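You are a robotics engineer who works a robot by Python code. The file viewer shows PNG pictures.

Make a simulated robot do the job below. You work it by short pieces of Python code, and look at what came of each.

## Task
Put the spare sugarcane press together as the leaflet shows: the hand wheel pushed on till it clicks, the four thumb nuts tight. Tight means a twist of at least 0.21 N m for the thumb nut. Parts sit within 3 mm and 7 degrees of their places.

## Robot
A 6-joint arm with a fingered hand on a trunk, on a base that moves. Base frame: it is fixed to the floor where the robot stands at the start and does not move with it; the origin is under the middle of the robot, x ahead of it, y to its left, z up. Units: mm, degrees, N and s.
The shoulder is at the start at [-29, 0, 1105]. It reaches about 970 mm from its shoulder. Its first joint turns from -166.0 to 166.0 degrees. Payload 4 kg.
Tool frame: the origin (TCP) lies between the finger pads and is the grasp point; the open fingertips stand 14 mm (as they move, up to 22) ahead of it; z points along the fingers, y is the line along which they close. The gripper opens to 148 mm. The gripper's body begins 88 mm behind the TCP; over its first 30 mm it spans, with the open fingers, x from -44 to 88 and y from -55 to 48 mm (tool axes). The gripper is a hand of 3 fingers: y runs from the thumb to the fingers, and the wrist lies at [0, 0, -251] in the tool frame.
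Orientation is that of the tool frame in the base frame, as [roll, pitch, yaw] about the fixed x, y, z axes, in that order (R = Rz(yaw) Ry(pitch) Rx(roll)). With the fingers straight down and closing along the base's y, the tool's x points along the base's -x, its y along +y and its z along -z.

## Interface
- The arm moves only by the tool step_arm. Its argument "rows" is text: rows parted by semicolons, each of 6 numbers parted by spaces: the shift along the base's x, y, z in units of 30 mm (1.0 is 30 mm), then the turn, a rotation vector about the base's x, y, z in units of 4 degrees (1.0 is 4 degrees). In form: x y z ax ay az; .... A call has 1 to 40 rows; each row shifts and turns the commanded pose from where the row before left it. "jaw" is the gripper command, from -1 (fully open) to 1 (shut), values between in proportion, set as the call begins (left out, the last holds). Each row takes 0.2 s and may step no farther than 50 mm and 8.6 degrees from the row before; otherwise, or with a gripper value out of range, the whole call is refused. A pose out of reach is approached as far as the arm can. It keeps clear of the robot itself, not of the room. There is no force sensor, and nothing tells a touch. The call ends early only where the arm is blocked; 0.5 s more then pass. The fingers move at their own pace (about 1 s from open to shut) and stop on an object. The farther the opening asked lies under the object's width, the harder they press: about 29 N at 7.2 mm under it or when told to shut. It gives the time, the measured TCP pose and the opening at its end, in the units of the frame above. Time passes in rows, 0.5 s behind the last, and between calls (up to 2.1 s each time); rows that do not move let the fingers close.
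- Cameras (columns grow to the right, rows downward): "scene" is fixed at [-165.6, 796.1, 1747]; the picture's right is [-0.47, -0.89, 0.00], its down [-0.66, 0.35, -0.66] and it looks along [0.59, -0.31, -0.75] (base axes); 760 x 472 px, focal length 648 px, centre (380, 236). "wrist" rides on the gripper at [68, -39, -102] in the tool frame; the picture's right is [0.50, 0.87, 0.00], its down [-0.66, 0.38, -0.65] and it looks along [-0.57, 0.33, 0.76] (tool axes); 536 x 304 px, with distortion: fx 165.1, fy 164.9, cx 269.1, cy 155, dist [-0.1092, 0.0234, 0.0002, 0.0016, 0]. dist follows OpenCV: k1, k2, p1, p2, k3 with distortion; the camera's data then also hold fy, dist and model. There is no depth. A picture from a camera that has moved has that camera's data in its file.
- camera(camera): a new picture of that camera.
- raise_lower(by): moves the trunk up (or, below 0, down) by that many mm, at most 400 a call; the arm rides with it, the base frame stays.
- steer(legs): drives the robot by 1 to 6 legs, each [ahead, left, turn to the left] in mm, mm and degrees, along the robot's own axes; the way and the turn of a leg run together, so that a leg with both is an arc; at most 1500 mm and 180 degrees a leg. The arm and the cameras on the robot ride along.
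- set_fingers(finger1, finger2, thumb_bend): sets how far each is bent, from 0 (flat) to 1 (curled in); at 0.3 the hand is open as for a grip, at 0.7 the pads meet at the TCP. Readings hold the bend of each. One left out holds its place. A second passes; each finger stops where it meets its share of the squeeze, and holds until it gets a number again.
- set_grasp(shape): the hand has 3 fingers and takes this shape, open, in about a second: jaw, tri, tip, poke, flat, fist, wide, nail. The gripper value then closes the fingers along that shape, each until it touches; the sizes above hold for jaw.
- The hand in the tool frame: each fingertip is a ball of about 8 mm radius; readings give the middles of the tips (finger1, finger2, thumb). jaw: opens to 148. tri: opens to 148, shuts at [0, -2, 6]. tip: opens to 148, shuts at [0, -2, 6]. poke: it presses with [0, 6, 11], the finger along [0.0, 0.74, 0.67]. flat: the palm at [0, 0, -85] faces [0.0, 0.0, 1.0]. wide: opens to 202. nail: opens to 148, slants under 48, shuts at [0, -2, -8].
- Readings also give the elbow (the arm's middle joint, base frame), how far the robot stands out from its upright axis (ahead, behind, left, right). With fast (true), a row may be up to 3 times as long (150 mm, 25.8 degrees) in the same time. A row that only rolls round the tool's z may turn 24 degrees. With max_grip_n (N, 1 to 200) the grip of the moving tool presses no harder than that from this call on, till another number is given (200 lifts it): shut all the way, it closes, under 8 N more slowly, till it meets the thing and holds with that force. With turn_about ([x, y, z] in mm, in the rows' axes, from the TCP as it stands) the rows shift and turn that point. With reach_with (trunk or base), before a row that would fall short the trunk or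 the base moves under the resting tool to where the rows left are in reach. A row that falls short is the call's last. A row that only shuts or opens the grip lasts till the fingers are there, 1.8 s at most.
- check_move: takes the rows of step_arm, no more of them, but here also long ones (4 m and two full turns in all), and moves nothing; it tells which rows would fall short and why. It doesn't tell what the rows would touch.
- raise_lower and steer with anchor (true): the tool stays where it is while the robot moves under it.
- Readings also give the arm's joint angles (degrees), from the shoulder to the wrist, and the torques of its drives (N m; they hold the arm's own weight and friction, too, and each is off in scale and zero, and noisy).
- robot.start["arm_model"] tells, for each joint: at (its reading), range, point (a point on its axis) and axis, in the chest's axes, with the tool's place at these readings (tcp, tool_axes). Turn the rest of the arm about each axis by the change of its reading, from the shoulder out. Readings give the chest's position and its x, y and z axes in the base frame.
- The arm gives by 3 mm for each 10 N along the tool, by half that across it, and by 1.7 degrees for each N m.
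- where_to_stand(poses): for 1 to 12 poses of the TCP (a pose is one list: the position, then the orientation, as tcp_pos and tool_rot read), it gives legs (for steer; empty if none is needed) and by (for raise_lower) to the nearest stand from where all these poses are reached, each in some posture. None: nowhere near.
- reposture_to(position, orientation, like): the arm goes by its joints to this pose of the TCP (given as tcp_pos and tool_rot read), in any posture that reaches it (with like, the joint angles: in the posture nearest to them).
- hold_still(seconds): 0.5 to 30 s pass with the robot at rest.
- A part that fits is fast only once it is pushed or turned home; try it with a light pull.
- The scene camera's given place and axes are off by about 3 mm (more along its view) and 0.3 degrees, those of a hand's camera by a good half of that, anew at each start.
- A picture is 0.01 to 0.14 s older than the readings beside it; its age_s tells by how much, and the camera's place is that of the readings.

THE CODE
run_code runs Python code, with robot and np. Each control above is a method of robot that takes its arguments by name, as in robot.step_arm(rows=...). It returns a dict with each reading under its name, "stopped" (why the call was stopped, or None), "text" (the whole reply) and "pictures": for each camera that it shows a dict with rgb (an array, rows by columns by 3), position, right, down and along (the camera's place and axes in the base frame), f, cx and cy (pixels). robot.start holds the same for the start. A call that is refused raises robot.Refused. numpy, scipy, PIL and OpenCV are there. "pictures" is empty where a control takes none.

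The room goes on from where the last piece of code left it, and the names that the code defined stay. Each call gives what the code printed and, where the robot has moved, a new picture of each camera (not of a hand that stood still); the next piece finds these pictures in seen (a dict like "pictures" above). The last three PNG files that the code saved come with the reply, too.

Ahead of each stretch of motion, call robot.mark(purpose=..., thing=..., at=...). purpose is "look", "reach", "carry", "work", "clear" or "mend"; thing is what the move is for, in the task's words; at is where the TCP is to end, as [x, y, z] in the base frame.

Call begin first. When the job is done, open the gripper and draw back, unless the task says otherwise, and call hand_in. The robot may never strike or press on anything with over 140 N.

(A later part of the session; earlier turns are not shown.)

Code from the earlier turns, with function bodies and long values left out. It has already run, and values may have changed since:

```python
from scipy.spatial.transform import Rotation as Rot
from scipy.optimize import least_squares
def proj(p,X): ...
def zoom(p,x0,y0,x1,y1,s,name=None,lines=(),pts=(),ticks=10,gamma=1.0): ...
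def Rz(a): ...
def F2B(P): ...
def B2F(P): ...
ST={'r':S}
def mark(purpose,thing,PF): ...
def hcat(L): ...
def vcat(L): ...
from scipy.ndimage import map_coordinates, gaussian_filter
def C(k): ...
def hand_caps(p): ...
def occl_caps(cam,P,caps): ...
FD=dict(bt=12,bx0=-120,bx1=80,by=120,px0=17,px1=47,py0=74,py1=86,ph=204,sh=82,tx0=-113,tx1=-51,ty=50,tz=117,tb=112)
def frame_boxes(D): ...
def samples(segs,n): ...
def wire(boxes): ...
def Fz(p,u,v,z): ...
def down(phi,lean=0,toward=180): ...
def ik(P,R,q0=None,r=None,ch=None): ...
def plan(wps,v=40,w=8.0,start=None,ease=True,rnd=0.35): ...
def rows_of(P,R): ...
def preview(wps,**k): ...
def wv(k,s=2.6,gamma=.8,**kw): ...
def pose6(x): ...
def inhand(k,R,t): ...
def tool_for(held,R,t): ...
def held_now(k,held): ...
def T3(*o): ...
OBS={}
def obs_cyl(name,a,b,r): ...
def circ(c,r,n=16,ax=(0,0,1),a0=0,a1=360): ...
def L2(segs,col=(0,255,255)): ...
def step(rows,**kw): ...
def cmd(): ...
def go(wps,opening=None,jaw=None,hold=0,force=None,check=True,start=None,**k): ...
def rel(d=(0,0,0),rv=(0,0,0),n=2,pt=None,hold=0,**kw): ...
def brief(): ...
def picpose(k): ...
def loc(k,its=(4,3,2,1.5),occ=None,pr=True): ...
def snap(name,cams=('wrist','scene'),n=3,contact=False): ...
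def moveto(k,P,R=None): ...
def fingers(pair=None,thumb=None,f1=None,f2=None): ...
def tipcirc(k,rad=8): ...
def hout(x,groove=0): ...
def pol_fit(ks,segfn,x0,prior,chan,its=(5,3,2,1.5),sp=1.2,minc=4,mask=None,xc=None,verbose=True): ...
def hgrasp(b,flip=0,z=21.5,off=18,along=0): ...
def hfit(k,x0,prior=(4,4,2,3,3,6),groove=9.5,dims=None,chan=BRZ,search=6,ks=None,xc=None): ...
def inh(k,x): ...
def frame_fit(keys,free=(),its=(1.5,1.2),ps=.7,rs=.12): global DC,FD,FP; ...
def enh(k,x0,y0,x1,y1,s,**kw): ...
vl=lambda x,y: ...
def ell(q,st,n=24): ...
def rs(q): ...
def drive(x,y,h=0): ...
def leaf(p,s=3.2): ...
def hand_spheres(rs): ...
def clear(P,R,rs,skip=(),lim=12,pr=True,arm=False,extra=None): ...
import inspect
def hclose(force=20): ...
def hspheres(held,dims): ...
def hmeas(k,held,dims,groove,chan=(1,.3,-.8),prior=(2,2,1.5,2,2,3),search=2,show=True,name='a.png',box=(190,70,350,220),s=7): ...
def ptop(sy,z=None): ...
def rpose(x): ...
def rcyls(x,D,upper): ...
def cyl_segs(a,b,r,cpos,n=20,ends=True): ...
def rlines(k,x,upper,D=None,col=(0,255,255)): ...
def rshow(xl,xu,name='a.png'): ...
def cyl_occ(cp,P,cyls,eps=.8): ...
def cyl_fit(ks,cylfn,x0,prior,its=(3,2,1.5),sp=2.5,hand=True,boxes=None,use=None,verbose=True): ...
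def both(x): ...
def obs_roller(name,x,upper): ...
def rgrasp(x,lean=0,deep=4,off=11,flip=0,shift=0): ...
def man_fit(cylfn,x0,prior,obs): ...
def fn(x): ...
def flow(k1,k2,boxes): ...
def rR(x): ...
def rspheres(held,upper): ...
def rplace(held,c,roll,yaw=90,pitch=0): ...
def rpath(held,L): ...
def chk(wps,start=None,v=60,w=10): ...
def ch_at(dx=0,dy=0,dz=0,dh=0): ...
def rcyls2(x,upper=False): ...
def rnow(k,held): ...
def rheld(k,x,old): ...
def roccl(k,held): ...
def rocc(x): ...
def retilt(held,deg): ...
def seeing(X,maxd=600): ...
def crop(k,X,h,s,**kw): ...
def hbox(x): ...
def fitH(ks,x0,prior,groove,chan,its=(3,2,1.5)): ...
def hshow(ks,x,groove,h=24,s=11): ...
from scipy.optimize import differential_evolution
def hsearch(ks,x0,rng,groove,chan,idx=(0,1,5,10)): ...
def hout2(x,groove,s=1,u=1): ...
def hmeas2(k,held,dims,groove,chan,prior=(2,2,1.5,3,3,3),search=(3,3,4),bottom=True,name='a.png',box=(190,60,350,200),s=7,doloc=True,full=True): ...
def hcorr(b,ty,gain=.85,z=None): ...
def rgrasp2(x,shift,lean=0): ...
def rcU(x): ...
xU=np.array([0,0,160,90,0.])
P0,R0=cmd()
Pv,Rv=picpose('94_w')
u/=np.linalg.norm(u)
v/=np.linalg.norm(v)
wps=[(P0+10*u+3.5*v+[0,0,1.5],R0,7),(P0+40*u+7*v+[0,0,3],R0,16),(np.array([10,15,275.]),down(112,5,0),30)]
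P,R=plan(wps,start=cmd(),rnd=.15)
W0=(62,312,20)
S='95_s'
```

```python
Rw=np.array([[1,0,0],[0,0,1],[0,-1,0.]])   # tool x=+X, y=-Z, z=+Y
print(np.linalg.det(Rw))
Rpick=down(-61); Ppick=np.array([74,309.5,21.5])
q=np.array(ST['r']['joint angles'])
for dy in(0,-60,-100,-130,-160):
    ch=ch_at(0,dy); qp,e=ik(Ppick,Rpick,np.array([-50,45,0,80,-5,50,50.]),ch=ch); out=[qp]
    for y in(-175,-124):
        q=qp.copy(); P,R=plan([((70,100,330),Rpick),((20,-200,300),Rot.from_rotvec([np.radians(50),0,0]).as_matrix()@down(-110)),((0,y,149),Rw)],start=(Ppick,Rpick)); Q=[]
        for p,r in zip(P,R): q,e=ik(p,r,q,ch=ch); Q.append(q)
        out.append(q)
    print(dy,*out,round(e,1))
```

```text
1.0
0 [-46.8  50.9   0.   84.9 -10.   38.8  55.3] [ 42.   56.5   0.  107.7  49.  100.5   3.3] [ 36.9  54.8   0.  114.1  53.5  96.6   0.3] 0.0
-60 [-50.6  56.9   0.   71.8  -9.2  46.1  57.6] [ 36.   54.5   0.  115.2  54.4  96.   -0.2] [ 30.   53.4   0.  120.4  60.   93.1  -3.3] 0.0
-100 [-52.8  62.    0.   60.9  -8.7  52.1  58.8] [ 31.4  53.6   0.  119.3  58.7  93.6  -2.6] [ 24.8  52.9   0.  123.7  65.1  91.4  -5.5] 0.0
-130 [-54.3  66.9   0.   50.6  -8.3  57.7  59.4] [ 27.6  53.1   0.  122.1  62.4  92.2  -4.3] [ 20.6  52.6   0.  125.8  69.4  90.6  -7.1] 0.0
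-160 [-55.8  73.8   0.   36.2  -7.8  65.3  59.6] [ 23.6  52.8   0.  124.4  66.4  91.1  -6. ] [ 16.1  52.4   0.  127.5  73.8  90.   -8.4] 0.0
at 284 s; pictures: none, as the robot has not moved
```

```python
WD=dict(R=81,r=8,z=8,Rh=15.8,Hh=24,rb=7.6,rs=4.3,Hz=67.6,rh=9)
def wheel_cyls(x,D=None):
    """x: pose6, origin on the inner face, local x toward the handle"""
    D=D or WD; R,t=pose6(x); f=lambda p:R@np.array(p,float)+t; L=[(f((0,0,0)),f((0,0,D['Hh'])),D['Rh'])]
    for a in np.radians(np.arange(0,360,72)): u=np.array([np.cos(a),np.sin(a),0]); L.append((f(u*D['Rh']+[0,0,D['z']]),f(u*(D['R']-D['r'])+[0,0,D['z']]),D['rs']))
    L.append((f((D['R'],0,16)),f((D['R'],0,D['Hz'])),D['rh'])); return L
def wheel_segs(x,cp,D=None,handle=False):
    """silhouette segments with outward normals"""
    D=D or WD; R,t=pose6(x); cl=R.T@(cp-t); Sg=[]
    def ring(r,z,n,sg):
        a=np.radians(np.linspace(0,360,n+1)); U=np.c_[np.cos(a),np.sin(a),0*a]
        return [(U[i]*r+[0,0,z],U[i+1]*r+[0,0,z],sg*(U[i]+U[i+1])/2) for i in range(n)]
    a=np.radians(np.linspace(0,360,49)); U=np.c_[np.cos(a),np.sin(a),0*a]; Cc=U*D['R']+[0,0,D['z']]; T=np.c_[-np.sin(a),np.cos(a),0*a]
    V=cl-Cc; V-=(V*T).sum(1)[:,None]*T; V/=np.linalg.norm(V,axis=1,keepdims=True); Nn=np.cross(T,V)
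    for s in(1,-1): Sg+=[(Cc[i]+s*D['r']*Nn[i],Cc[i+1]+s*D['r']*Nn[i+1],s*Nn[i]) for i in range(48)]
    for a in np.radians(np.arange(0,360,72)):
        u=np.array([np.cos(a),np.sin(a),0]); p,q=u*26+[0,0,D['z']],u*68+[0,0,D['z']]; v=cl-(p+q)/2; v-=(v@u)*u; n=np.cross(u,v/np.linalg.norm(v))
        Sg+=[(p+s*D['rs']*n,q+s*D['rs']*n,s*n) for s in(1,-1)]
    Sg+=ring(D['Rh'],D['Hh'],20,1)+ring(D['rb'],D['Hh'],12,-1)
    return [(R@p+t,R@q+t,R@n) for p,q,n in Sg]
def wlines(k,x,D=None,col=(0,255,255)): return L2([s[:2] for s in wheel_segs(x,B2F(C(k)['position']),D)],col)
def wfit(ks,x0,prior,fitD=(),its=(3,2,1.5),verbose=True,hand=True):
    cams=[C(k) for k in ks]; cps=[B2F(c['position']) for c in cams]; ims=[np.tensordot(c['rgb'].astype(float),np.array([1,-.5,-.5]),1) for c in cams]
    x0=np.r_[x0,[WD[d] for d in fitD]]; prior=np.r_[prior,[1.5]*len(fitD)]; x=x0.copy()
    def smp(x,cp):
        Sg=wheel_segs(x[:6],cp,dict(WD,**dict(zip(fitD,x[6:])))); N=[max(1,int(round(np.linalg.norm(s[1]-s[0])/3.5))) if len(NN)==0 else 0 for s in Sg]
        if len(NN)==0: NN.extend(N)
        P,T=samples([s[:2] for s in Sg],NN); return P,T,np.repeat([s[2] for s in Sg],NN,0)
    NN=[]
    for rng in its:
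        M=[]
        for k,c,cp,im in zip(ks,cams,cps,ims):
            P,T,Nn=smp(x,cp); uv=proj(c,F2B(P)); t=proj(c,F2B(P+T*.3))-uv; t/=np.linalg.norm(t,axis=1,keepdims=True)+1e-9; n=np.stack([-t[:,1],t[:,0]],1); n*=np.sign(((proj(c,F2B(P+Nn*.3))-uv)*n).sum(1))[:,None]
            s=np.arange(-rng-1,rng+1.01,.25); q=uv[:,None]+n[:,None]*s[None,:,None]; g=-gaussian_filter(map_coordinates(im,[q[...,1],q[...,0]],order=1,mode='nearest'),(0,2),order=(0,1))*4
            sc=np.where(np.abs(s)<=rng,g*np.exp(-.5*(s/rng)**2),-1); i=sc.argmax(1); j=np.arange(len(P)); w=np.clip(g,0,None)*(np.abs(s[None]-s[i][:,None])<=1); off=(w*s).sum(1)/(w.sum(1)+1e-9)
            ok=(g[j,i]>6)&(uv[:,0]>3)&(uv[:,1]>3)&(uv[:,0]<im.shape[1]-4)&(uv[:,1]<im.shape[0]-4)&((F2B(P)-c['position'])@c['along']>10)
            if hand and k.endswith('_w'): ok&=~occl_caps(c['position'],F2B(P),hand_caps(c))
            M.append(((uv+n*off[:,None])[ok],n[ok],ok,np.minimum(g[j,i][ok]/25,1)))
        def res(xx): return [((proj(c,F2B(smp(xx,cp)[0][m[2]]))-m[0])*m[1]).sum(1) for c,cp,m in zip(cams,cps,M)]
        def f(xx):
            o=np.concatenate([r*m[3] for r,m in zip(res(xx),M)])/(.4*max(1,rng/2)); return np.r_[np.sign(o)*np.sqrt(np.log1p(o*o))*.6,(xx-x0)/prior]
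        x=least_squares(f,x,x_scale='jac',max_nfev=15).x
    if verbose:
        with np.printoptions(precision=2): print('wheel',x,[(len(r),round(float(np.median(np.abs(r))),2)) for r in res(x)])
    return x
x=wfit([S,'95_w','15_w'],np.r_[63,309.5,0,0,0,-1],[3,3,.05,.1,.1,3],fitD=('R','r','z','rs'))
xW=x[:6]
def obs_wheel(x):
    for k in [k for k in OBS if k.startswith('wh')]: OBS.pop(k)
    if x is None: return
    for i,(a,b,r) in enumerate(wheel_cyls(x)): obs_cyl('wh%d'%i,a,b,r)
    R,t=pose6(x); Q=circ((0,0,WD['z']),WD['R'],24)@R.T+t
    for i in range(24): obs_cyl('whrim%d'%i,Q[i],Q[i+1],WD['r'])
obs_wheel(xW)
Rg=down(xW[5]-60); Pg=np.r_[xW[:2],22]+13*Rg[:,1]
wps=[((25,140,285),down(50)),(Pg+[-5,-30,150],down(-35)),(Pg+[0,0,45],Rg,28)]
P,R=plan(wps,start=cmd()); clear(P,R,(41,41,60),lim=20,arm=True); preview(wps,start=cmd()); clear([Pg],[Rg],(19,19,41),lim=8)
mark('reach','hand wheel',Pg)
go(wps,opening=66); brief(); snap('96')
x=wfit(['96_w'],xW,[3,3,.5,.1,.1,3],fitD=('R','r','z','rs','Rh','Hh','rb'))
wv('96_w',name='a.png',lines=wlines('96_w',x[:6],dict(WD,**dict(zip(('R','r','z','rs','Rh','Hh','rb'),x[6:])))))
crop('96_w',np.r_[xW[:2],22],28,16,name='b.png',gamma=.6)
```

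```text
wheel [ 62.51 309.46   0.01  -0.03   0.05   0.06  79.76   7.38   7.53   4.24] [(433, 0.03), (345, 0.25), (287, 0.05)]
clear: []
25 rows; qmin [ -47.2   -1.3    0.    85.7   -9.3   42.8 -149. ] qmax [-22.2  46.    0.  122.4  -1.7  55.6  53.6] end [-47.2  46.    0.   85.7  -9.3  42.8  53.6] err 0.0
clear: [('wh2', 3.4, 'f1d', 0), ('wh5', 3.4, 'f2d', 0), ('table', 3.5, 'f1d', 0), ('wh0', 4.1, 'f1d', 0), ('wh4', 4.4, 'thd', 0), ('wh3', 4.5, 'thd', 0), ('wh1', 5.1, 'f1d', 0)]
t 289.5 tcp [ 74.4 308.5  68.1] -cmd [-1.1 -1.   1.1] [ 0.1 -0.  -0.2] phi -60.1 tilt [0.  0.1] w 66.1 
  tq [-3.02, -20.69, 0.1, -5.49, 0.01, -0.04, 0.07] tips [[36.5, 19.5, 5.9], [-34.7, 19.8, 6.3], [0.4, -40.5, 6.6]]
wheel [ 62.4  309.74  -0.11  -0.06   0.02   0.07  79.17   7.43   7.25   4.17  15.46  23.7    6.85] [(333, 0.11)]
at 289 s; pictures: scene, wrist, a.png, b.png
```

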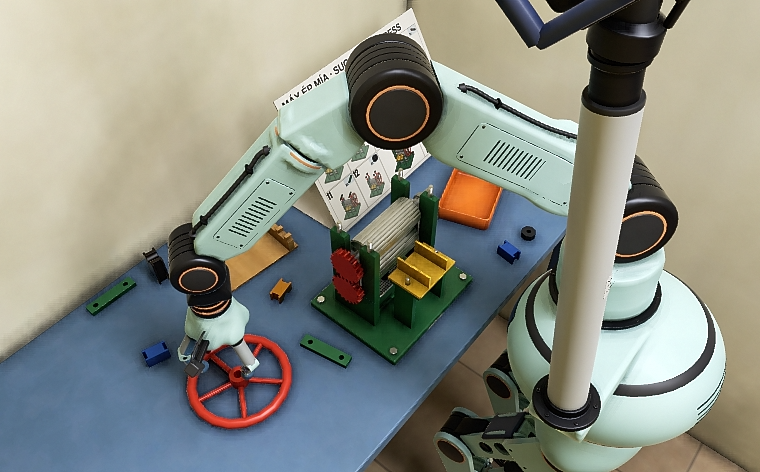

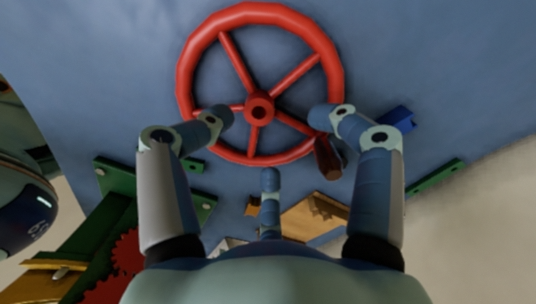

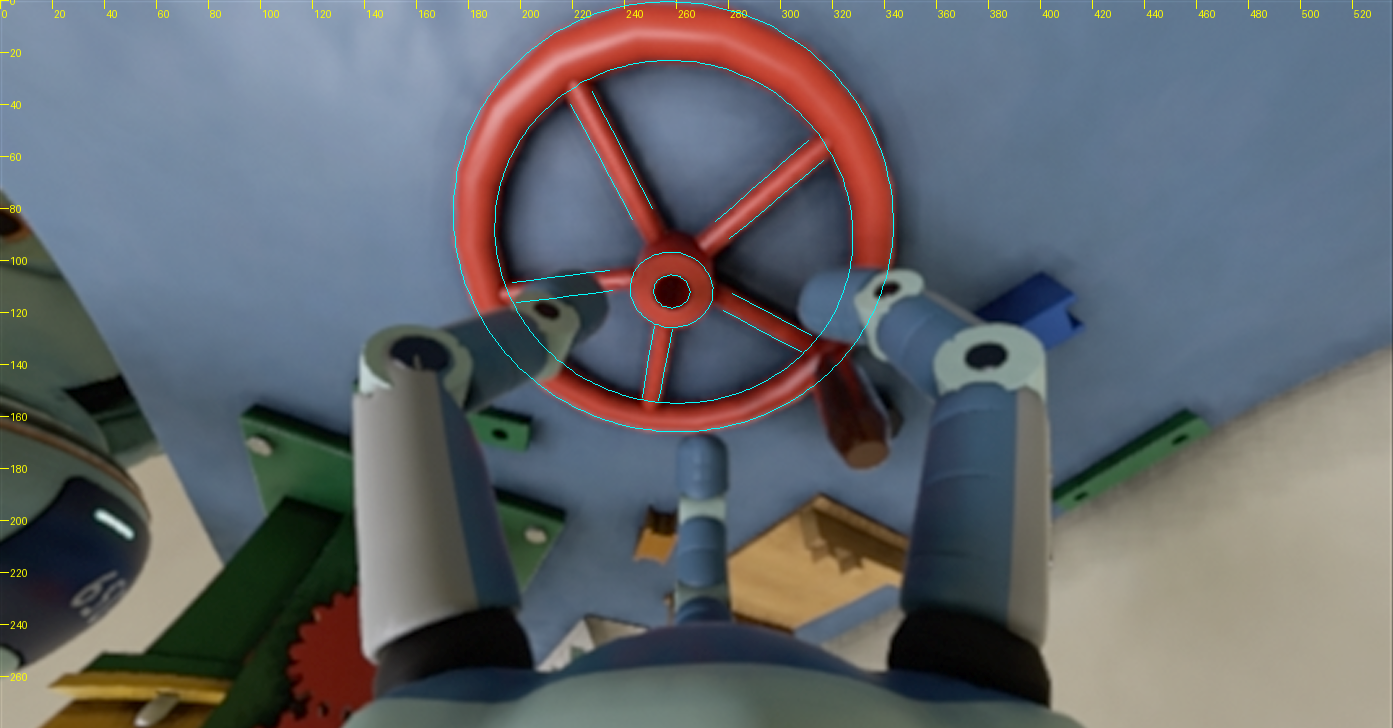

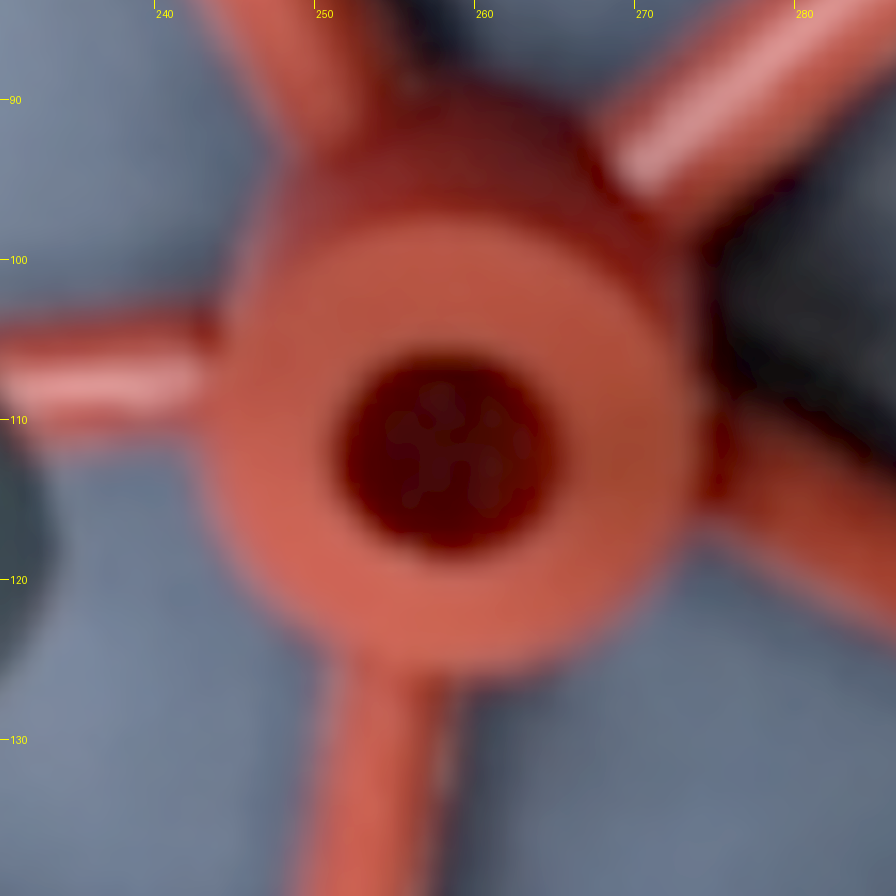

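```python
WD.update(R=79.5,r=7.4,z=7.4,rs=4.2,Rh=15.5,Hh=23.7,rb=6.9); xW=np.r_[62.4,309.6,0,0,0,0.05]; obs_wheel(xW)
Rg=down(xW[5]-60); Pg=np.r_[xW[:2],22.5]+12.5*Rg[:,1]; Pc,Rc=moveto('96_w',Pg,Rg)
fingers(pair=19,thumb=41)
go([(Pc+[0,0,15],Rc),(Pc,Rc)],v=13,rnd=.2); brief()
step(['0 0 0 0 0 0']*2,jaw=1,max_grip_n=200); brief()
mark('carry','hand wheel',(0,-124,150))
rel((0,0,20),n=3); brief(); snap('97',contact=True)
x=wfit(['97_w','97_s'],xW+[2,0,19,0,0,0],[3,3,3,3,3,4],its=(4,3,2,1.5))
heldW=inhand('97_w',*pose6(x)); print(heldW[1],Rot.from_matrix(heldW[0]).as_euler('xyz',degrees=True))
wv('97_w',name='a.png',lines=wlines('97_w',x))
```

```text
t 292.6 tcp [ 74.2 308.7  20.4] -cmd [-0.4 -1.6 -1.5] [ 0.2 -0.1 -0.3] phi -60.1 tilt [0.  0.1] w 38.2 
  tq [-2.87, -21.4, 0.21, -5.33, 0.09, -0.04, 0.02] tips [[15.3, 9.0, 6.0], [-15.8, 9.5, 6.3], [0.4, -40.5, 6.6]]
t 294.1 tcp [ 74.6 309.3  20.4] -cmd [-0.  -1.  -1.5] [ 0.2 -0.2 -0.3] phi -60.1 tilt [0.1 0.1] w 27.9 
  tq [-3.36, -22.7, 0.18, -5.68, 0.02, -0.13, 0.03] tips [[6.9, 4.2, 5.0], [-9.5, 5.1, 5.5], [-0.5, -31.4, 4.4]]
t 295.2 tcp [ 72.2 310.9  41.6] -cmd [-2.4  0.7 -0.3] [ 0.2 -0.1 -0.3] phi -60.1 tilt [0.  0.1] w 28.2 
  tq [-2.79, -23.04, 0.15, -6.5, 0.21, 0.14, 0.0] tips [[6.9, 4.2, 5.0], [-9.1, 5.5, 5.2], [-0.5, -31.4, 4.4]]
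wheel [ 61.25 309.98  21.34   0.26   0.24   2.45] [(237, 0.23), (340, 0.25)]
[ -1.3 -12.4  20.1] [-179.8   -0.2   87.5]
at 295 s; pictures: scene, wrist, a.png
```

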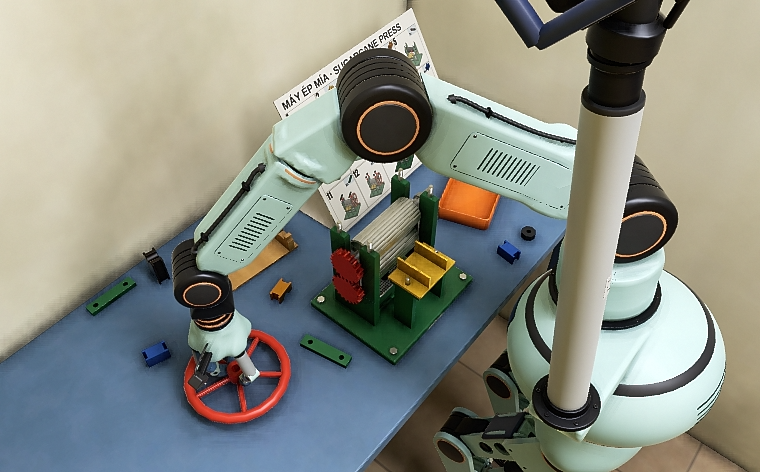

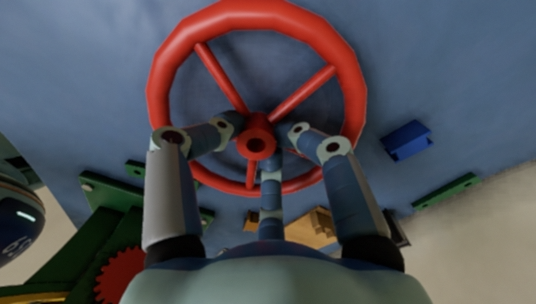

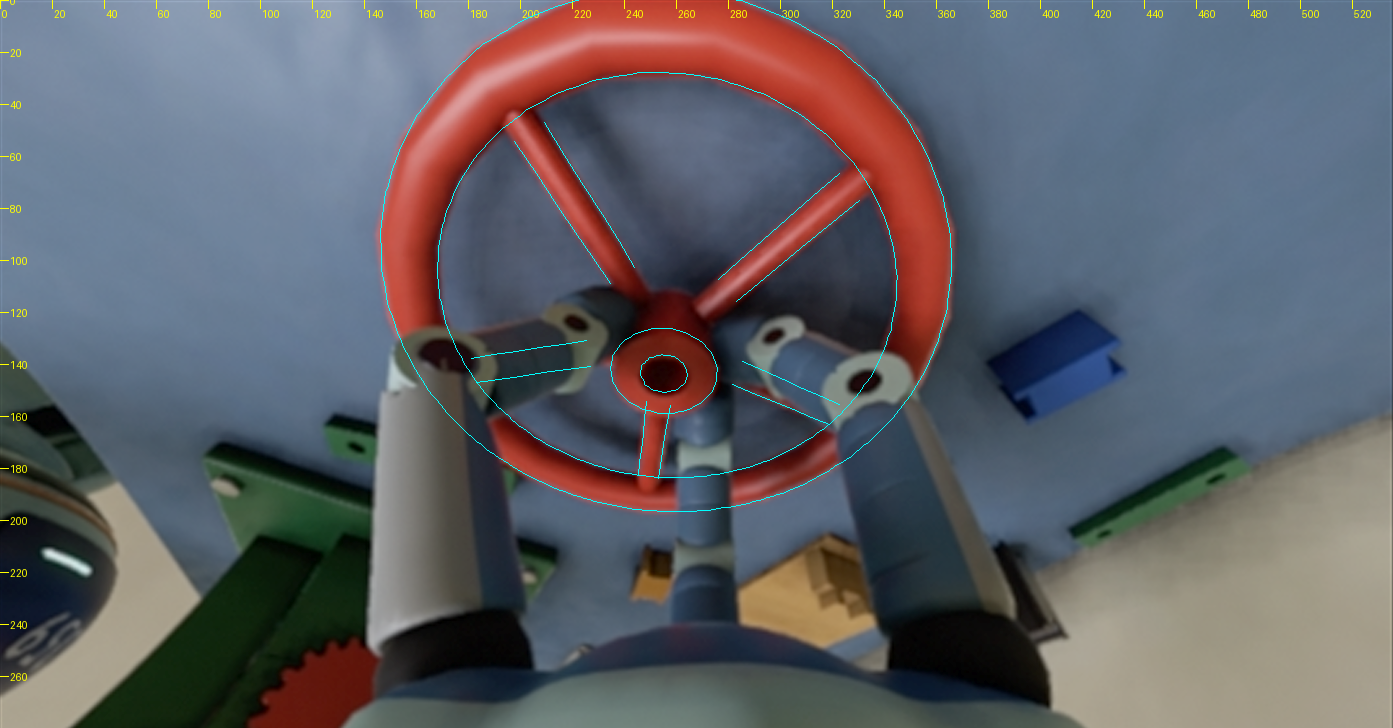

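```python
RWF=np.array([[0,1,0],[0,0,-1],[-1,0,0.]]); obs_wheel(None)
def wspheres(held):
    Q=list(circ((0,0,WD['z']),WD['R'],48)); r=[WD['r']]*len(Q)
    for a,b,rr in wheel_cyls(np.zeros(6))[1:]:
        for p in np.linspace(a,b,8): Q.append(p); r.append(rr)
    return np.array(Q)@held[0].T+held[1],np.array(r,float)
def wtool(t,R=RWF): return tool_for(heldW,R,t)
def Rx(a): return Rot.from_euler('x',a,degrees=True).as_matrix()
wps=[wtool((60,305,130),Rz(-8))+(30,),wtool((45,225,268),Rz(-35)),wtool((15,20,300),Rx(8)@Rz(-70)),wtool((0,-160,300),Rx(42)@Rz(-88)),wtool((0,-185,205),Rx(82)@Rz(-90))+(28,),wtool((0,-168,162))+(18,),wtool((0,-148,160))+(10,)]
print(np.abs(Rx(90)@Rz(-90)-RWF).max())
P,R=plan(wps,start=cmd(),v=38,w=7,rnd=.35); clear(P[2:],R[2:],(14,14,32),lim=30,extra=wspheres(heldW),arm=True); preview(wps,start=cmd(),v=38,w=7)
print(robot.check_move(rows='; '.join(rows_of(P,R)[:40]))['text'])
```

```text
2.220446049250313e-16
clear: [('rU5', 23.0, 'held', 30)]
32 rows; qmin [-47.9  -9.5   0.   85.1  -9.7  40.7   5.5] qmax [ 45.2  56.5   0.  126.   49.5 101.7  88.5] end [ 41.2  56.3   0.  108.3  49.5  99.8   5.5] err 0.0
every row is in reach
fingertips at the last pose, as now bent (base frame): [[545.0, 291.0, 901.0], [531.0, 284.0, 901.0], [540.0, 289.0, 938.0]]
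at 295 s; pictures: scene, wrist
```

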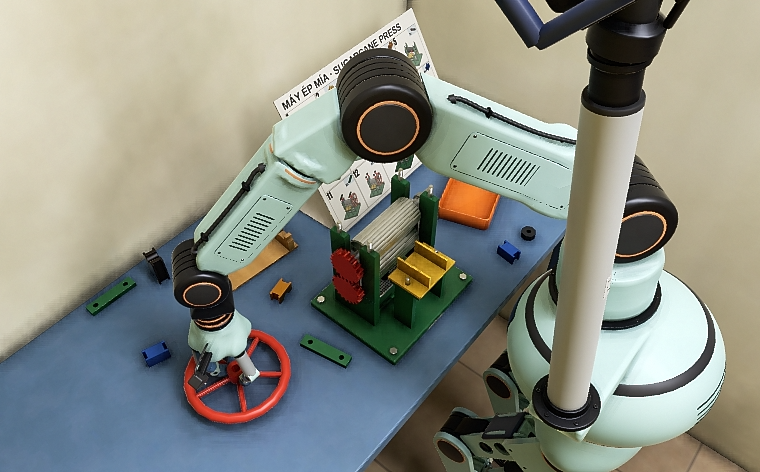

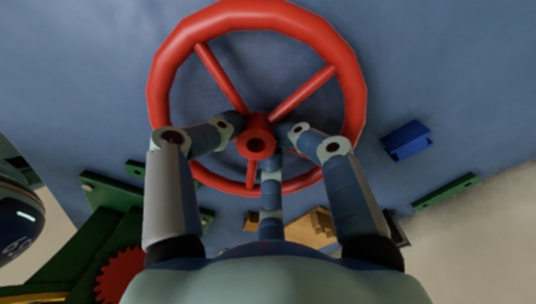

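```python
wps=wps[:5]+[wtool((0,-165,160))+(16,)]
go(wps,v=38,w=7,rnd=.35); brief(); snap('98',contact=True)
k='98_w'; loc(k)
x=wfit([k],np.r_[Rot.from_matrix(np.eye(3)).as_rotvec()*0,0,0,0]+held_now(k,heldW),[2,2,2,2,2,2]) if False else None
print(held_now(k,heldW))
wv(k,name='a.png',gamma=.7,lines=rlines(k,xU,True)+wire(frame_boxes(FD)))
zoom(C('98_s'),380,100,520,260,6,'b.png',gamma=.8)
```

```text
t 301.7 tcp [   0.8 -184.9  148.2] -cmd [-0.   0.3  0.6] [-0.1 -0.  -0.3] phi -179.9 tilt [ 0.1 57.3] w 27.8 
  tq [1.58, -20.04, 0.16, -1.24, 0.29, 1.93, 0.04] tips [[6.1, 4.2, 5.3], [-9.2, 4.4, 5.1], [-0.2, -30.0, 4.7]]
loc 98_w 350 0.69 e [0.86, 1.77, 1.0, -0.06, -0.2, -0.11] tcp [   0.9 -184.6  147.3] -meas [ 0.1  0.3 -0.9] -cmd [ 0.1  0.6 -0.3]
[   0.2 -164.4  159.6   15.4   89.7  -74.9]
at 302 s; pictures: scene, wrist, a.png, b.png
```

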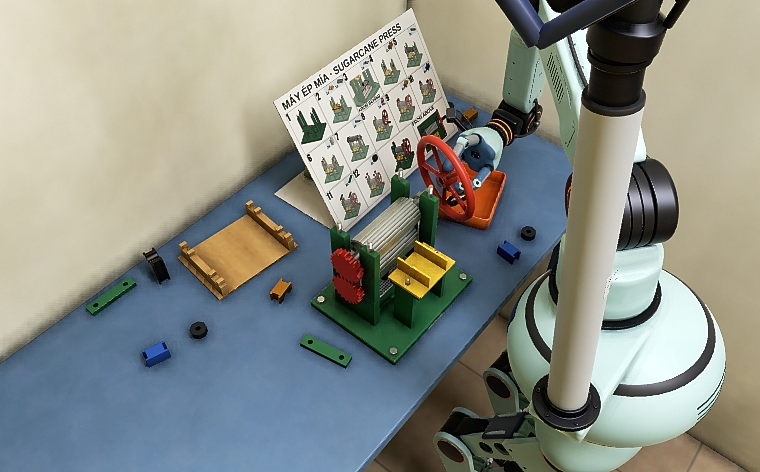

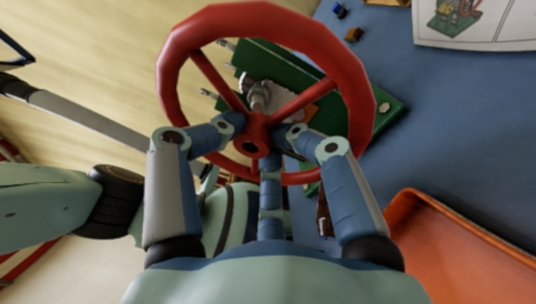

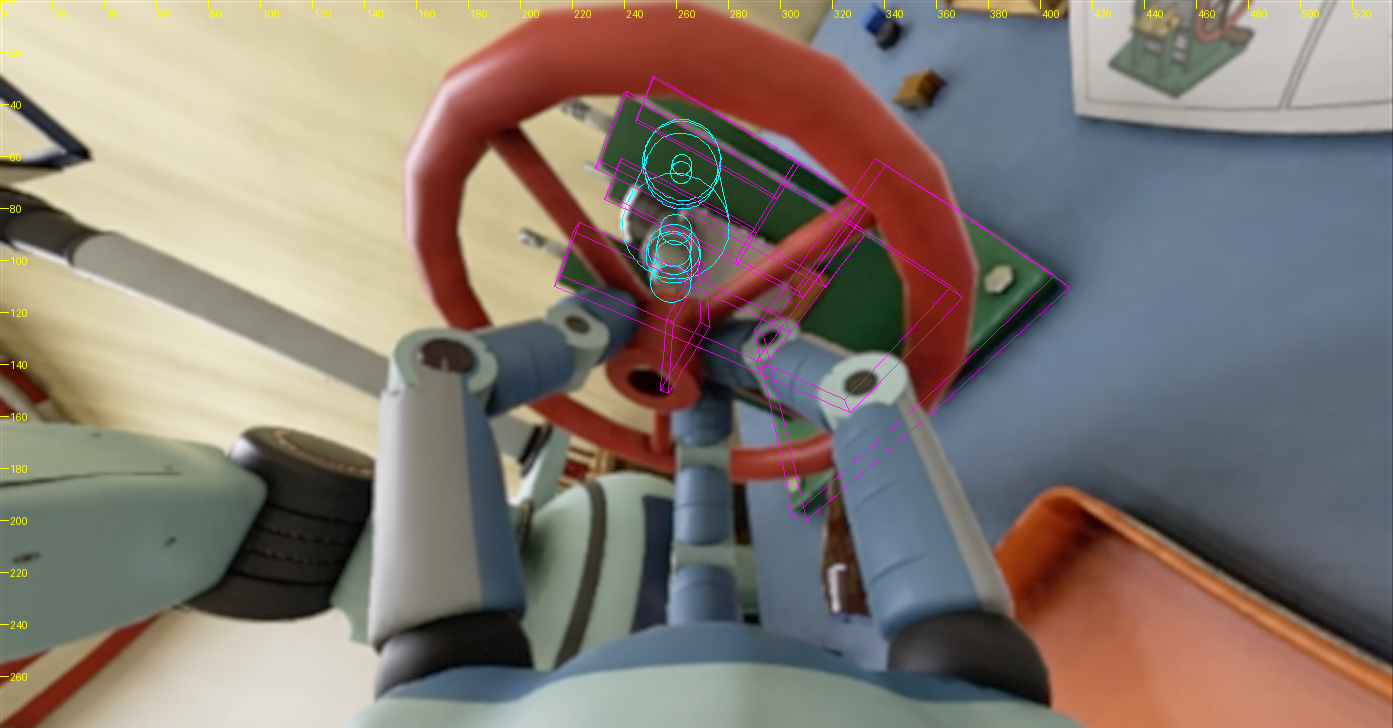

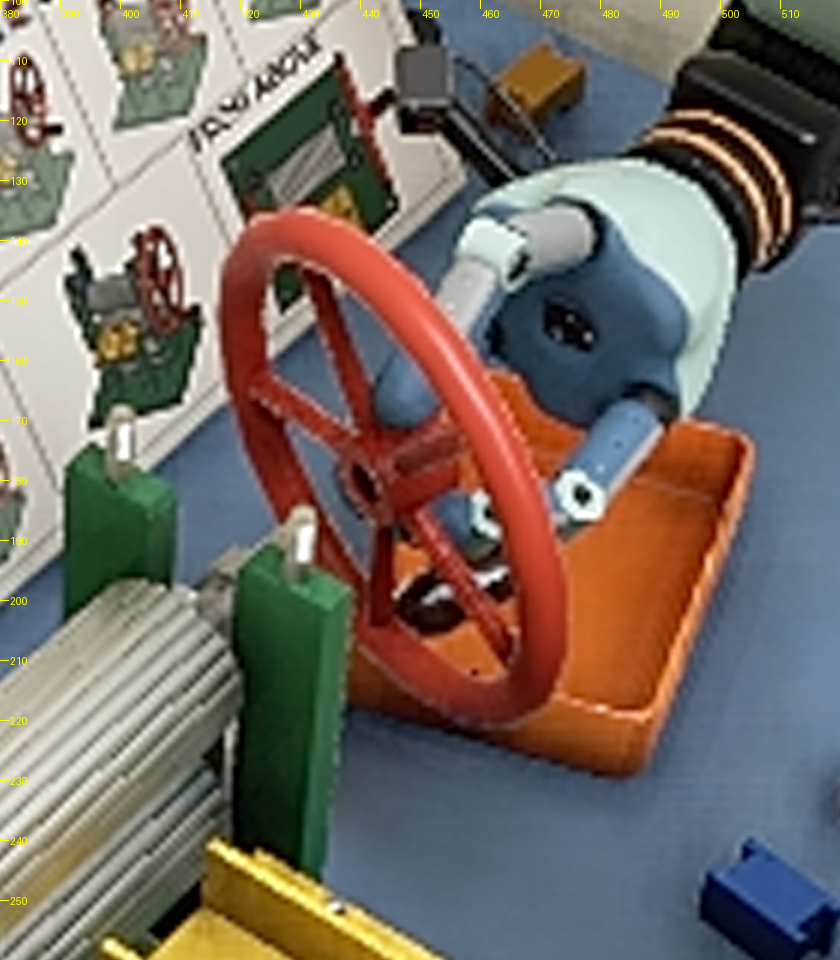

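```python
WB=RWF
def wpose(x): return Rot.from_rotvec(np.radians(x[3:6])).as_matrix()@WB,np.array(x[:3],float)
import re
for f in(wheel_cyls,wheel_segs):
    exec(inspect.getsource(f).replace('pose6(x)','wpose(x)'))
def wspheres(held):
    Q=list(circ((0,0,WD['z']),WD['R'],48)); r=[WD['r']]*len(Q)
    for a,b,rr in wheel_cyls(np.zeros(6))[1:]:
        for p in np.linspace(a,b,8): Q.append(WB.T@p); r.append(rr)
    return np.array(Q)@held[0].T+held[1],np.array(r,float)
def wnow(k,held):
    P,Rt=picpose(k); return np.r_[P+Rt@held[1],np.degrees(Rot.from_matrix(Rt@held[0]@WB.T).as_rotvec())]
def wsearch(ks,x0,rng):
    cams=[C(k) for k in ks]; cps=[B2F(c['position']) for c in cams]; ims=[gaussian_filter(np.clip(np.tensordot(c['rgb'].astype(float),np.array([1,-.9,-.1]),1),0,70),1) for c in cams]
    a=np.radians(np.arange(0,360,8)); L=[np.c_[np.cos(a)*WD['R'],np.sin(a)*WD['R'],0*a+WD['z']]]
    for s in np.radians(np.arange(0,360,72)): L.append(np.outer(np.linspace(22,68,8),[np.cos(s),np.sin(s),0])+[0,0,WD['z']])
    L=np.concatenate(L)
    def sc(v):
        R,t=wpose(x0+v); X=F2B(L@R.T+t); o=0
        for c,im in zip(cams,ims): uv=proj(c,X); o+=map_coordinates(im,[uv[:,1],uv[:,0]],order=1,mode='nearest').mean()
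        return -o
    r=differential_evolution(sc,[(-q,q) for q in rng],popsize=15,maxiter=60,seed=1,tol=.002,polish=False); print(x0+r.x,-r.fun); return x0+r.x
x0=wnow(k,heldW); x=wsearch([k,'98_s'],x0,(6,6,6,20,10,20))
x=wfit([k,'98_s'],x,[3,3,3,3,3,3],its=(4,3,2,1.5))
h=inhand(k,*wpose(x)); print(h[1],h[0][:,2]*100)
hcat([zoom(C(k),140,0,400,220,3.5,gamma=.7,lines=wlines(k,x)),zoom(C('98_s'),405,125,490,235,7,gamma=.8,lines=wlines('98_s',x))]).save('a.png')
```

```text
[  -0.9 -162.5  161.    -8.4   -1.4  -17.7] 107.59045971739822
wheel [   1.13 -163.99  159.56   -6.6    -2.46  -18.23] [(154, 0.33), (327, 0.26)]
[ -0.3 -12.4  20.5] [-31.6  -8.4 -94.5]
at 302 s; pictures: a.png
```

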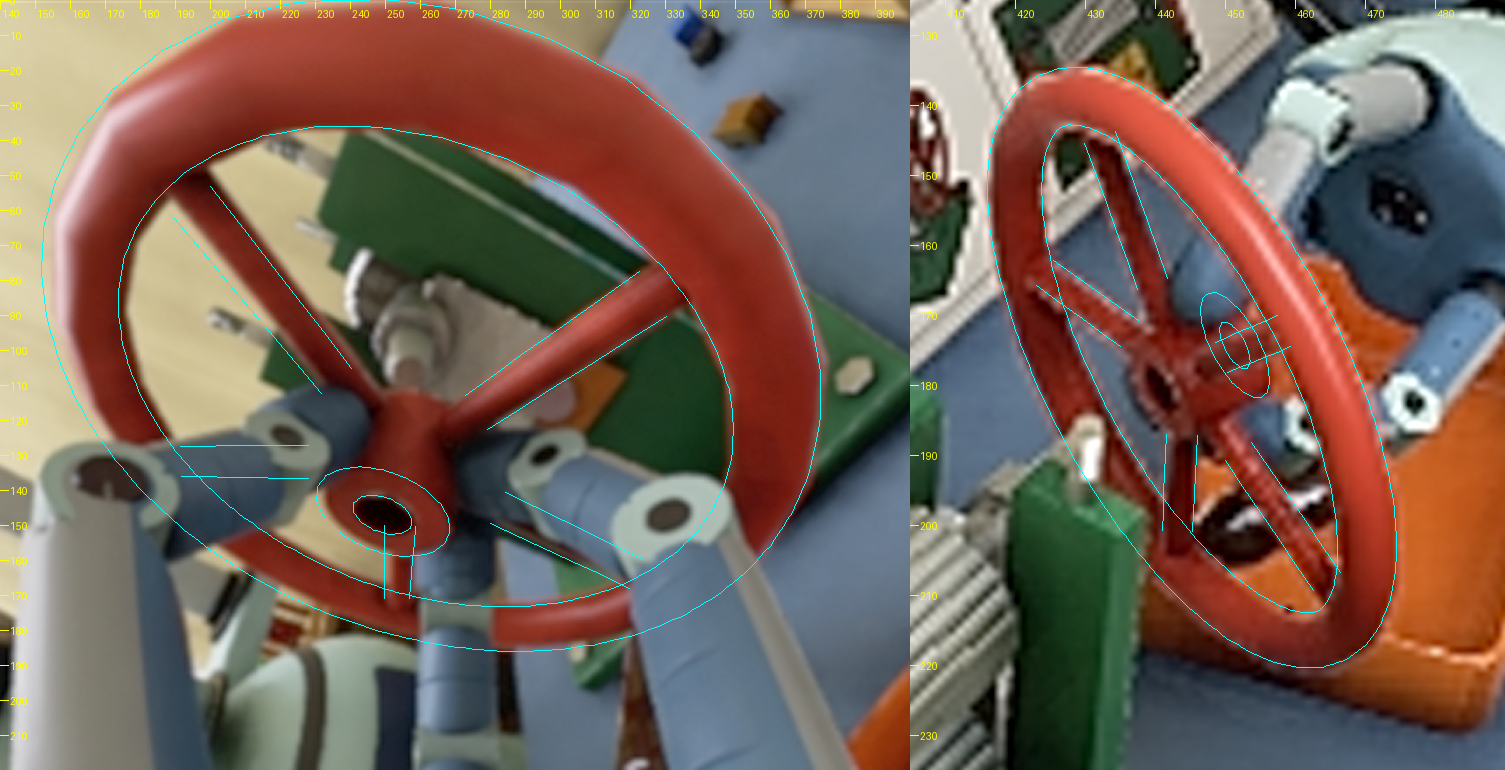

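```python
x=wfit([k,'98_s'],x+[0,0,0,0,1.5,0],[3,3,3,3,3,3],its=(5,4,3,2,1.5))
x1=wfit([k],x,[3,3,3,3,3,3],its=(3,2,1.5)); x2=wfit(['98_s'],x,[2,2,2,3,3,3],its=(2,1.5))
heldW=inhand(k,*wpose(x)); print(heldW[1],heldW[0][:,2]*100)
hcat([zoom(C(k),140,0,400,220,3.5,gamma=.7,lines=wlines(k,x)),zoom(C('98_s'),405,125,490,235,7,gamma=.8,lines=wlines('98_s',x))]).save('a.png')
for y in(-150,-103):
    Pt,Rt=wtool((0,y,160)); print(Pt,ik(Pt,Rt)[0]); clear([Pt],[Rt],(14,14,32),lim=30,arm=True)
hcat([zoom(C(k),225,60,295,130,11,gamma=.6),zoom(C(k),225,60,295,130,11,gamma=.6,lines=rlines(k,xU,True))]).save('b.png')
```

```text
wheel [   1.14 -164.02  159.55   -6.59   -2.45  -18.23] [(154, 0.31), (326, 0.25)]
wheel [   1.46 -162.87  159.1    -7.18   -2.45  -18.72] [(162, 0.28)]
wheel [   1.13 -164.55  159.06   -6.42   -1.31  -18.29] [(330, 0.26)]
[ -0.3 -12.4  20.5] [-31.6  -8.4 -94.5]
[   5.4 -168.2  145.4] [ 33.9  62.7   0.   94.5  40.5 111.5  10.3]
clear: [('rU5', 22.3, 'f1d', 0)]
[   5.4 -121.2  145.4] [ 29.3  60.9   0.  100.   44.3 107.6   8.9]
clear: [('rU5', 3.1, 'thd', 0), ('rU4', 6.1, 'thd', 0), ('spR', 7.8, 'f1d', 0), ('postRB', 12.1, 'f1d', 0), ('rU3', 14.4, 'f1d', 0), ('postRF', 21.4, 'f2d', 0), ('rL3', 22.7, 'f1d', 0), ('lowR', 29.1, 'f1d', 0)]
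at 302 s; pictures: a.png, b.png
```

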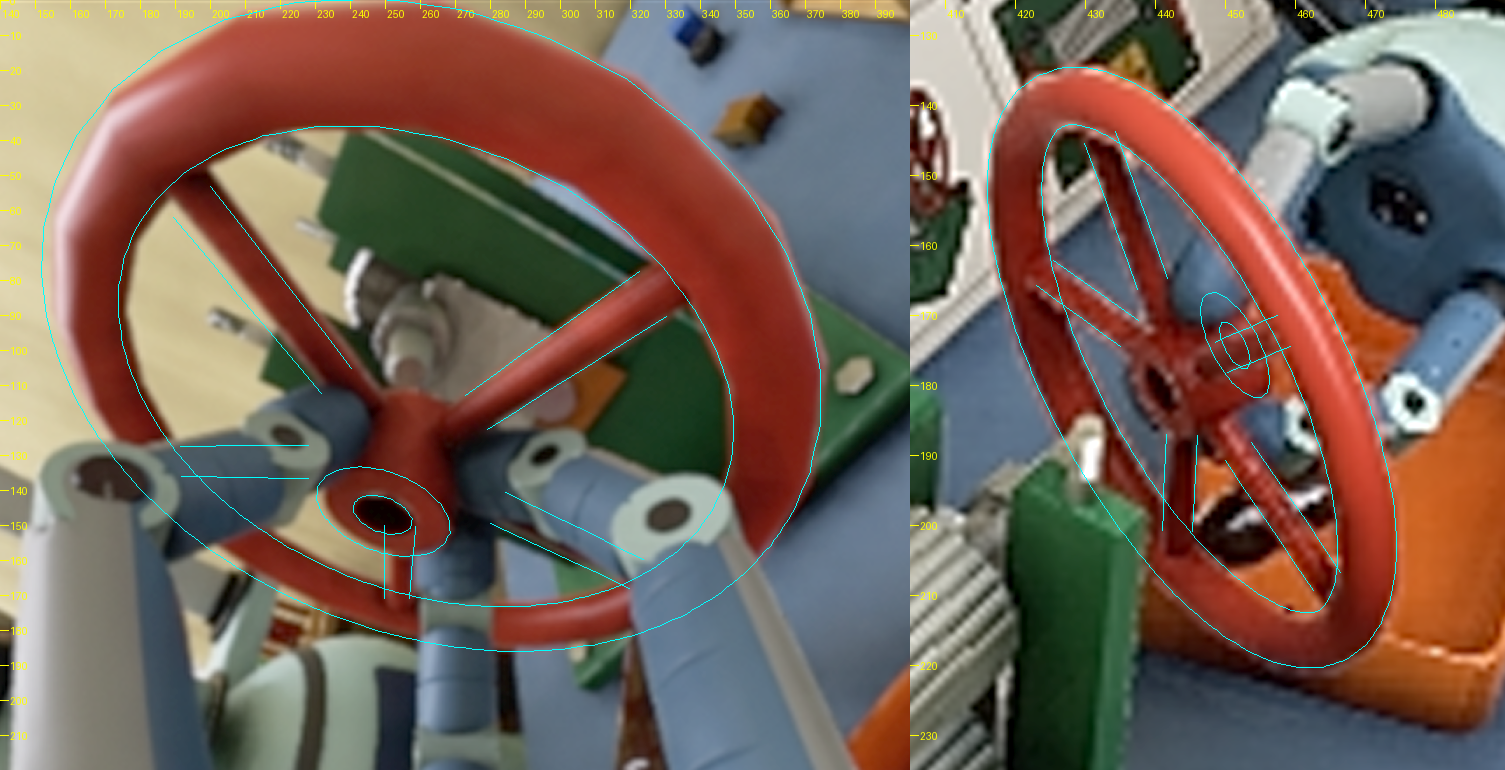

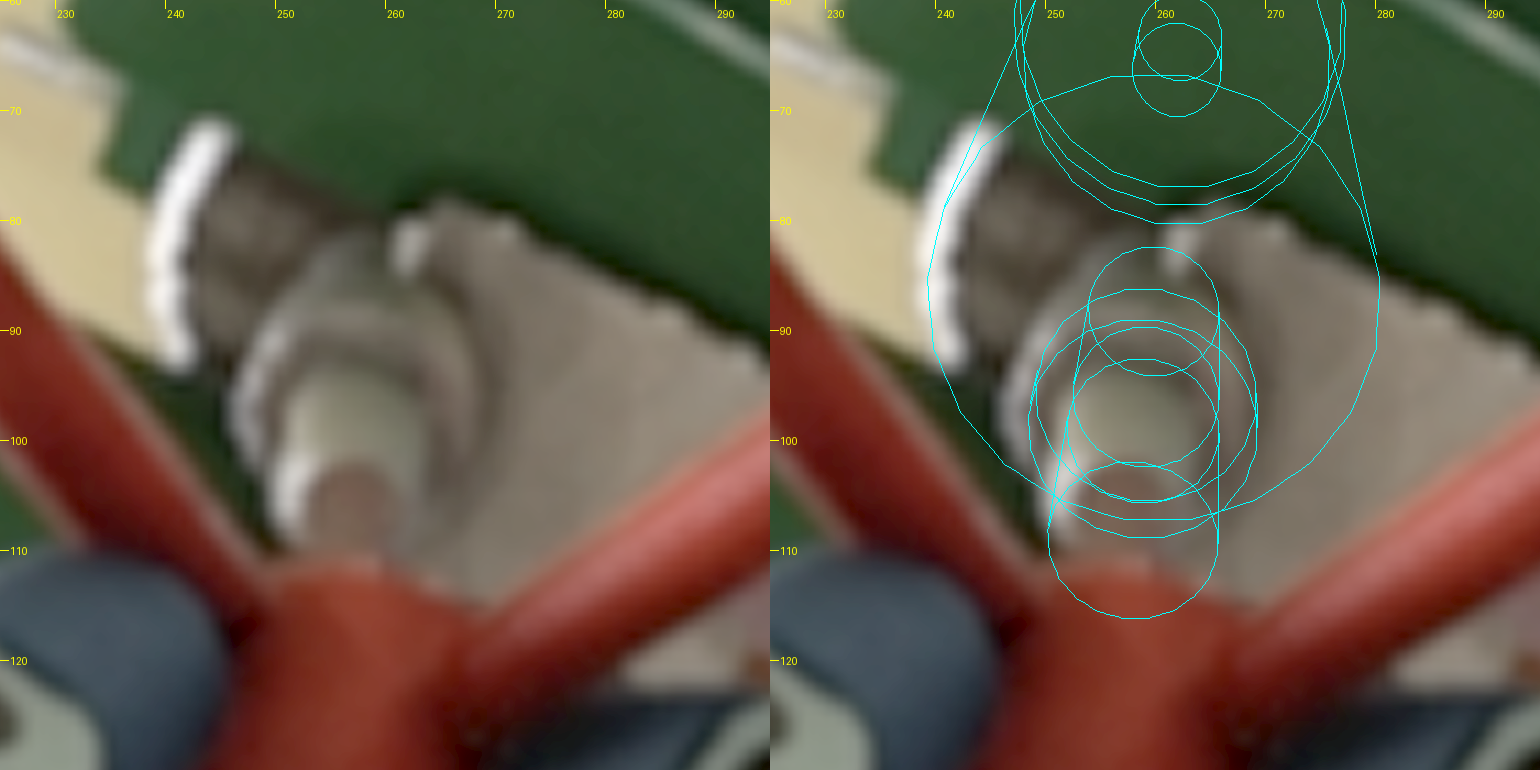

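```python
xm=(x+x2)/2; heldW=inhand(k,*wpose(xm))
wps=[moveto(k,*wtool((-0.5,-158,161)))+(8,),moveto(k,*wtool((-0.5,-146,161)))+(6,)]
preview(wps,start=cmd())
go(wps,w=3.5,rnd=.2); brief(); snap('99',contact=True)
k='99_w'; x0=wnow(k,heldW); print(x0)
x=wfit([k,'99_s'],x0,[2,2,2,4,3,4],its=(5,4,3,2,1.5)); x1=wfit([k],x,[3,3,3,3,3,3],its=(3,2,1.5)); x2=wfit(['99_s'],x,[2,2,2,3,3,3],its=(2,1.5))
h=inhand(k,*wpose(x)); print(h[1],h[0][:,2]*100)
hcat([zoom(C(k),140,0,400,220,3.5,gamma=.7,lines=wlines(k,x)),zoom(C('99_s'),395,130,480,240,7,gamma=.8,lines=wlines('99_s',x))]).save('a.png')
hcat([zoom(C(k),210,70,300,170,8,gamma=.6),zoom(C(k),210,70,300,170,8,gamma=.6,lines=rlines(k,xU,True))]).save('b.png')
```

```text
7 rows; qmin [ 33.4  56.9   0.   93.7  39.8 101.2   6.5] qmax [ 42.7  62.8   0.  106.1  48.2 112.3  10. ] end [ 33.4  62.4   0.   94.9  40.6 111.4   9.7] err 0.0
t 304.0 tcp [   4.4 -165.2  147.4] -cmd [-0.5 -0.6  0.4] [ 0.2  0.2 -0.1] phi -165.0 tilt [-17.9  54. ] w 27.8 
  tq [0.87, -20.19, 0.22, -2.22, 0.35, 1.97, 0.07] tips [[6.1, 4.2, 5.3], [-9.2, 4.4, 5.1], [-0.2, -30.0, 4.7]]
[  -0.8 -147.2  162.2    0.4    0.2    0.3]
wheel [  -1.26 -145.72  161.99    0.22   -0.59    0.1 ] [(177, 0.33), (295, 0.26)]
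wheel [  -1.03 -145.24  161.97   -0.82   -0.41    0.09] [(187, 0.32)]
wheel [  -2.4  -145.63  162.21    0.3     0.13    0.14] [(310, 0.16)]
[ -0.3 -11.8  21.7] [-31.9  -8.7 -94.4]
at 304 s; pictures: scene, wrist, a.png, b.png
```

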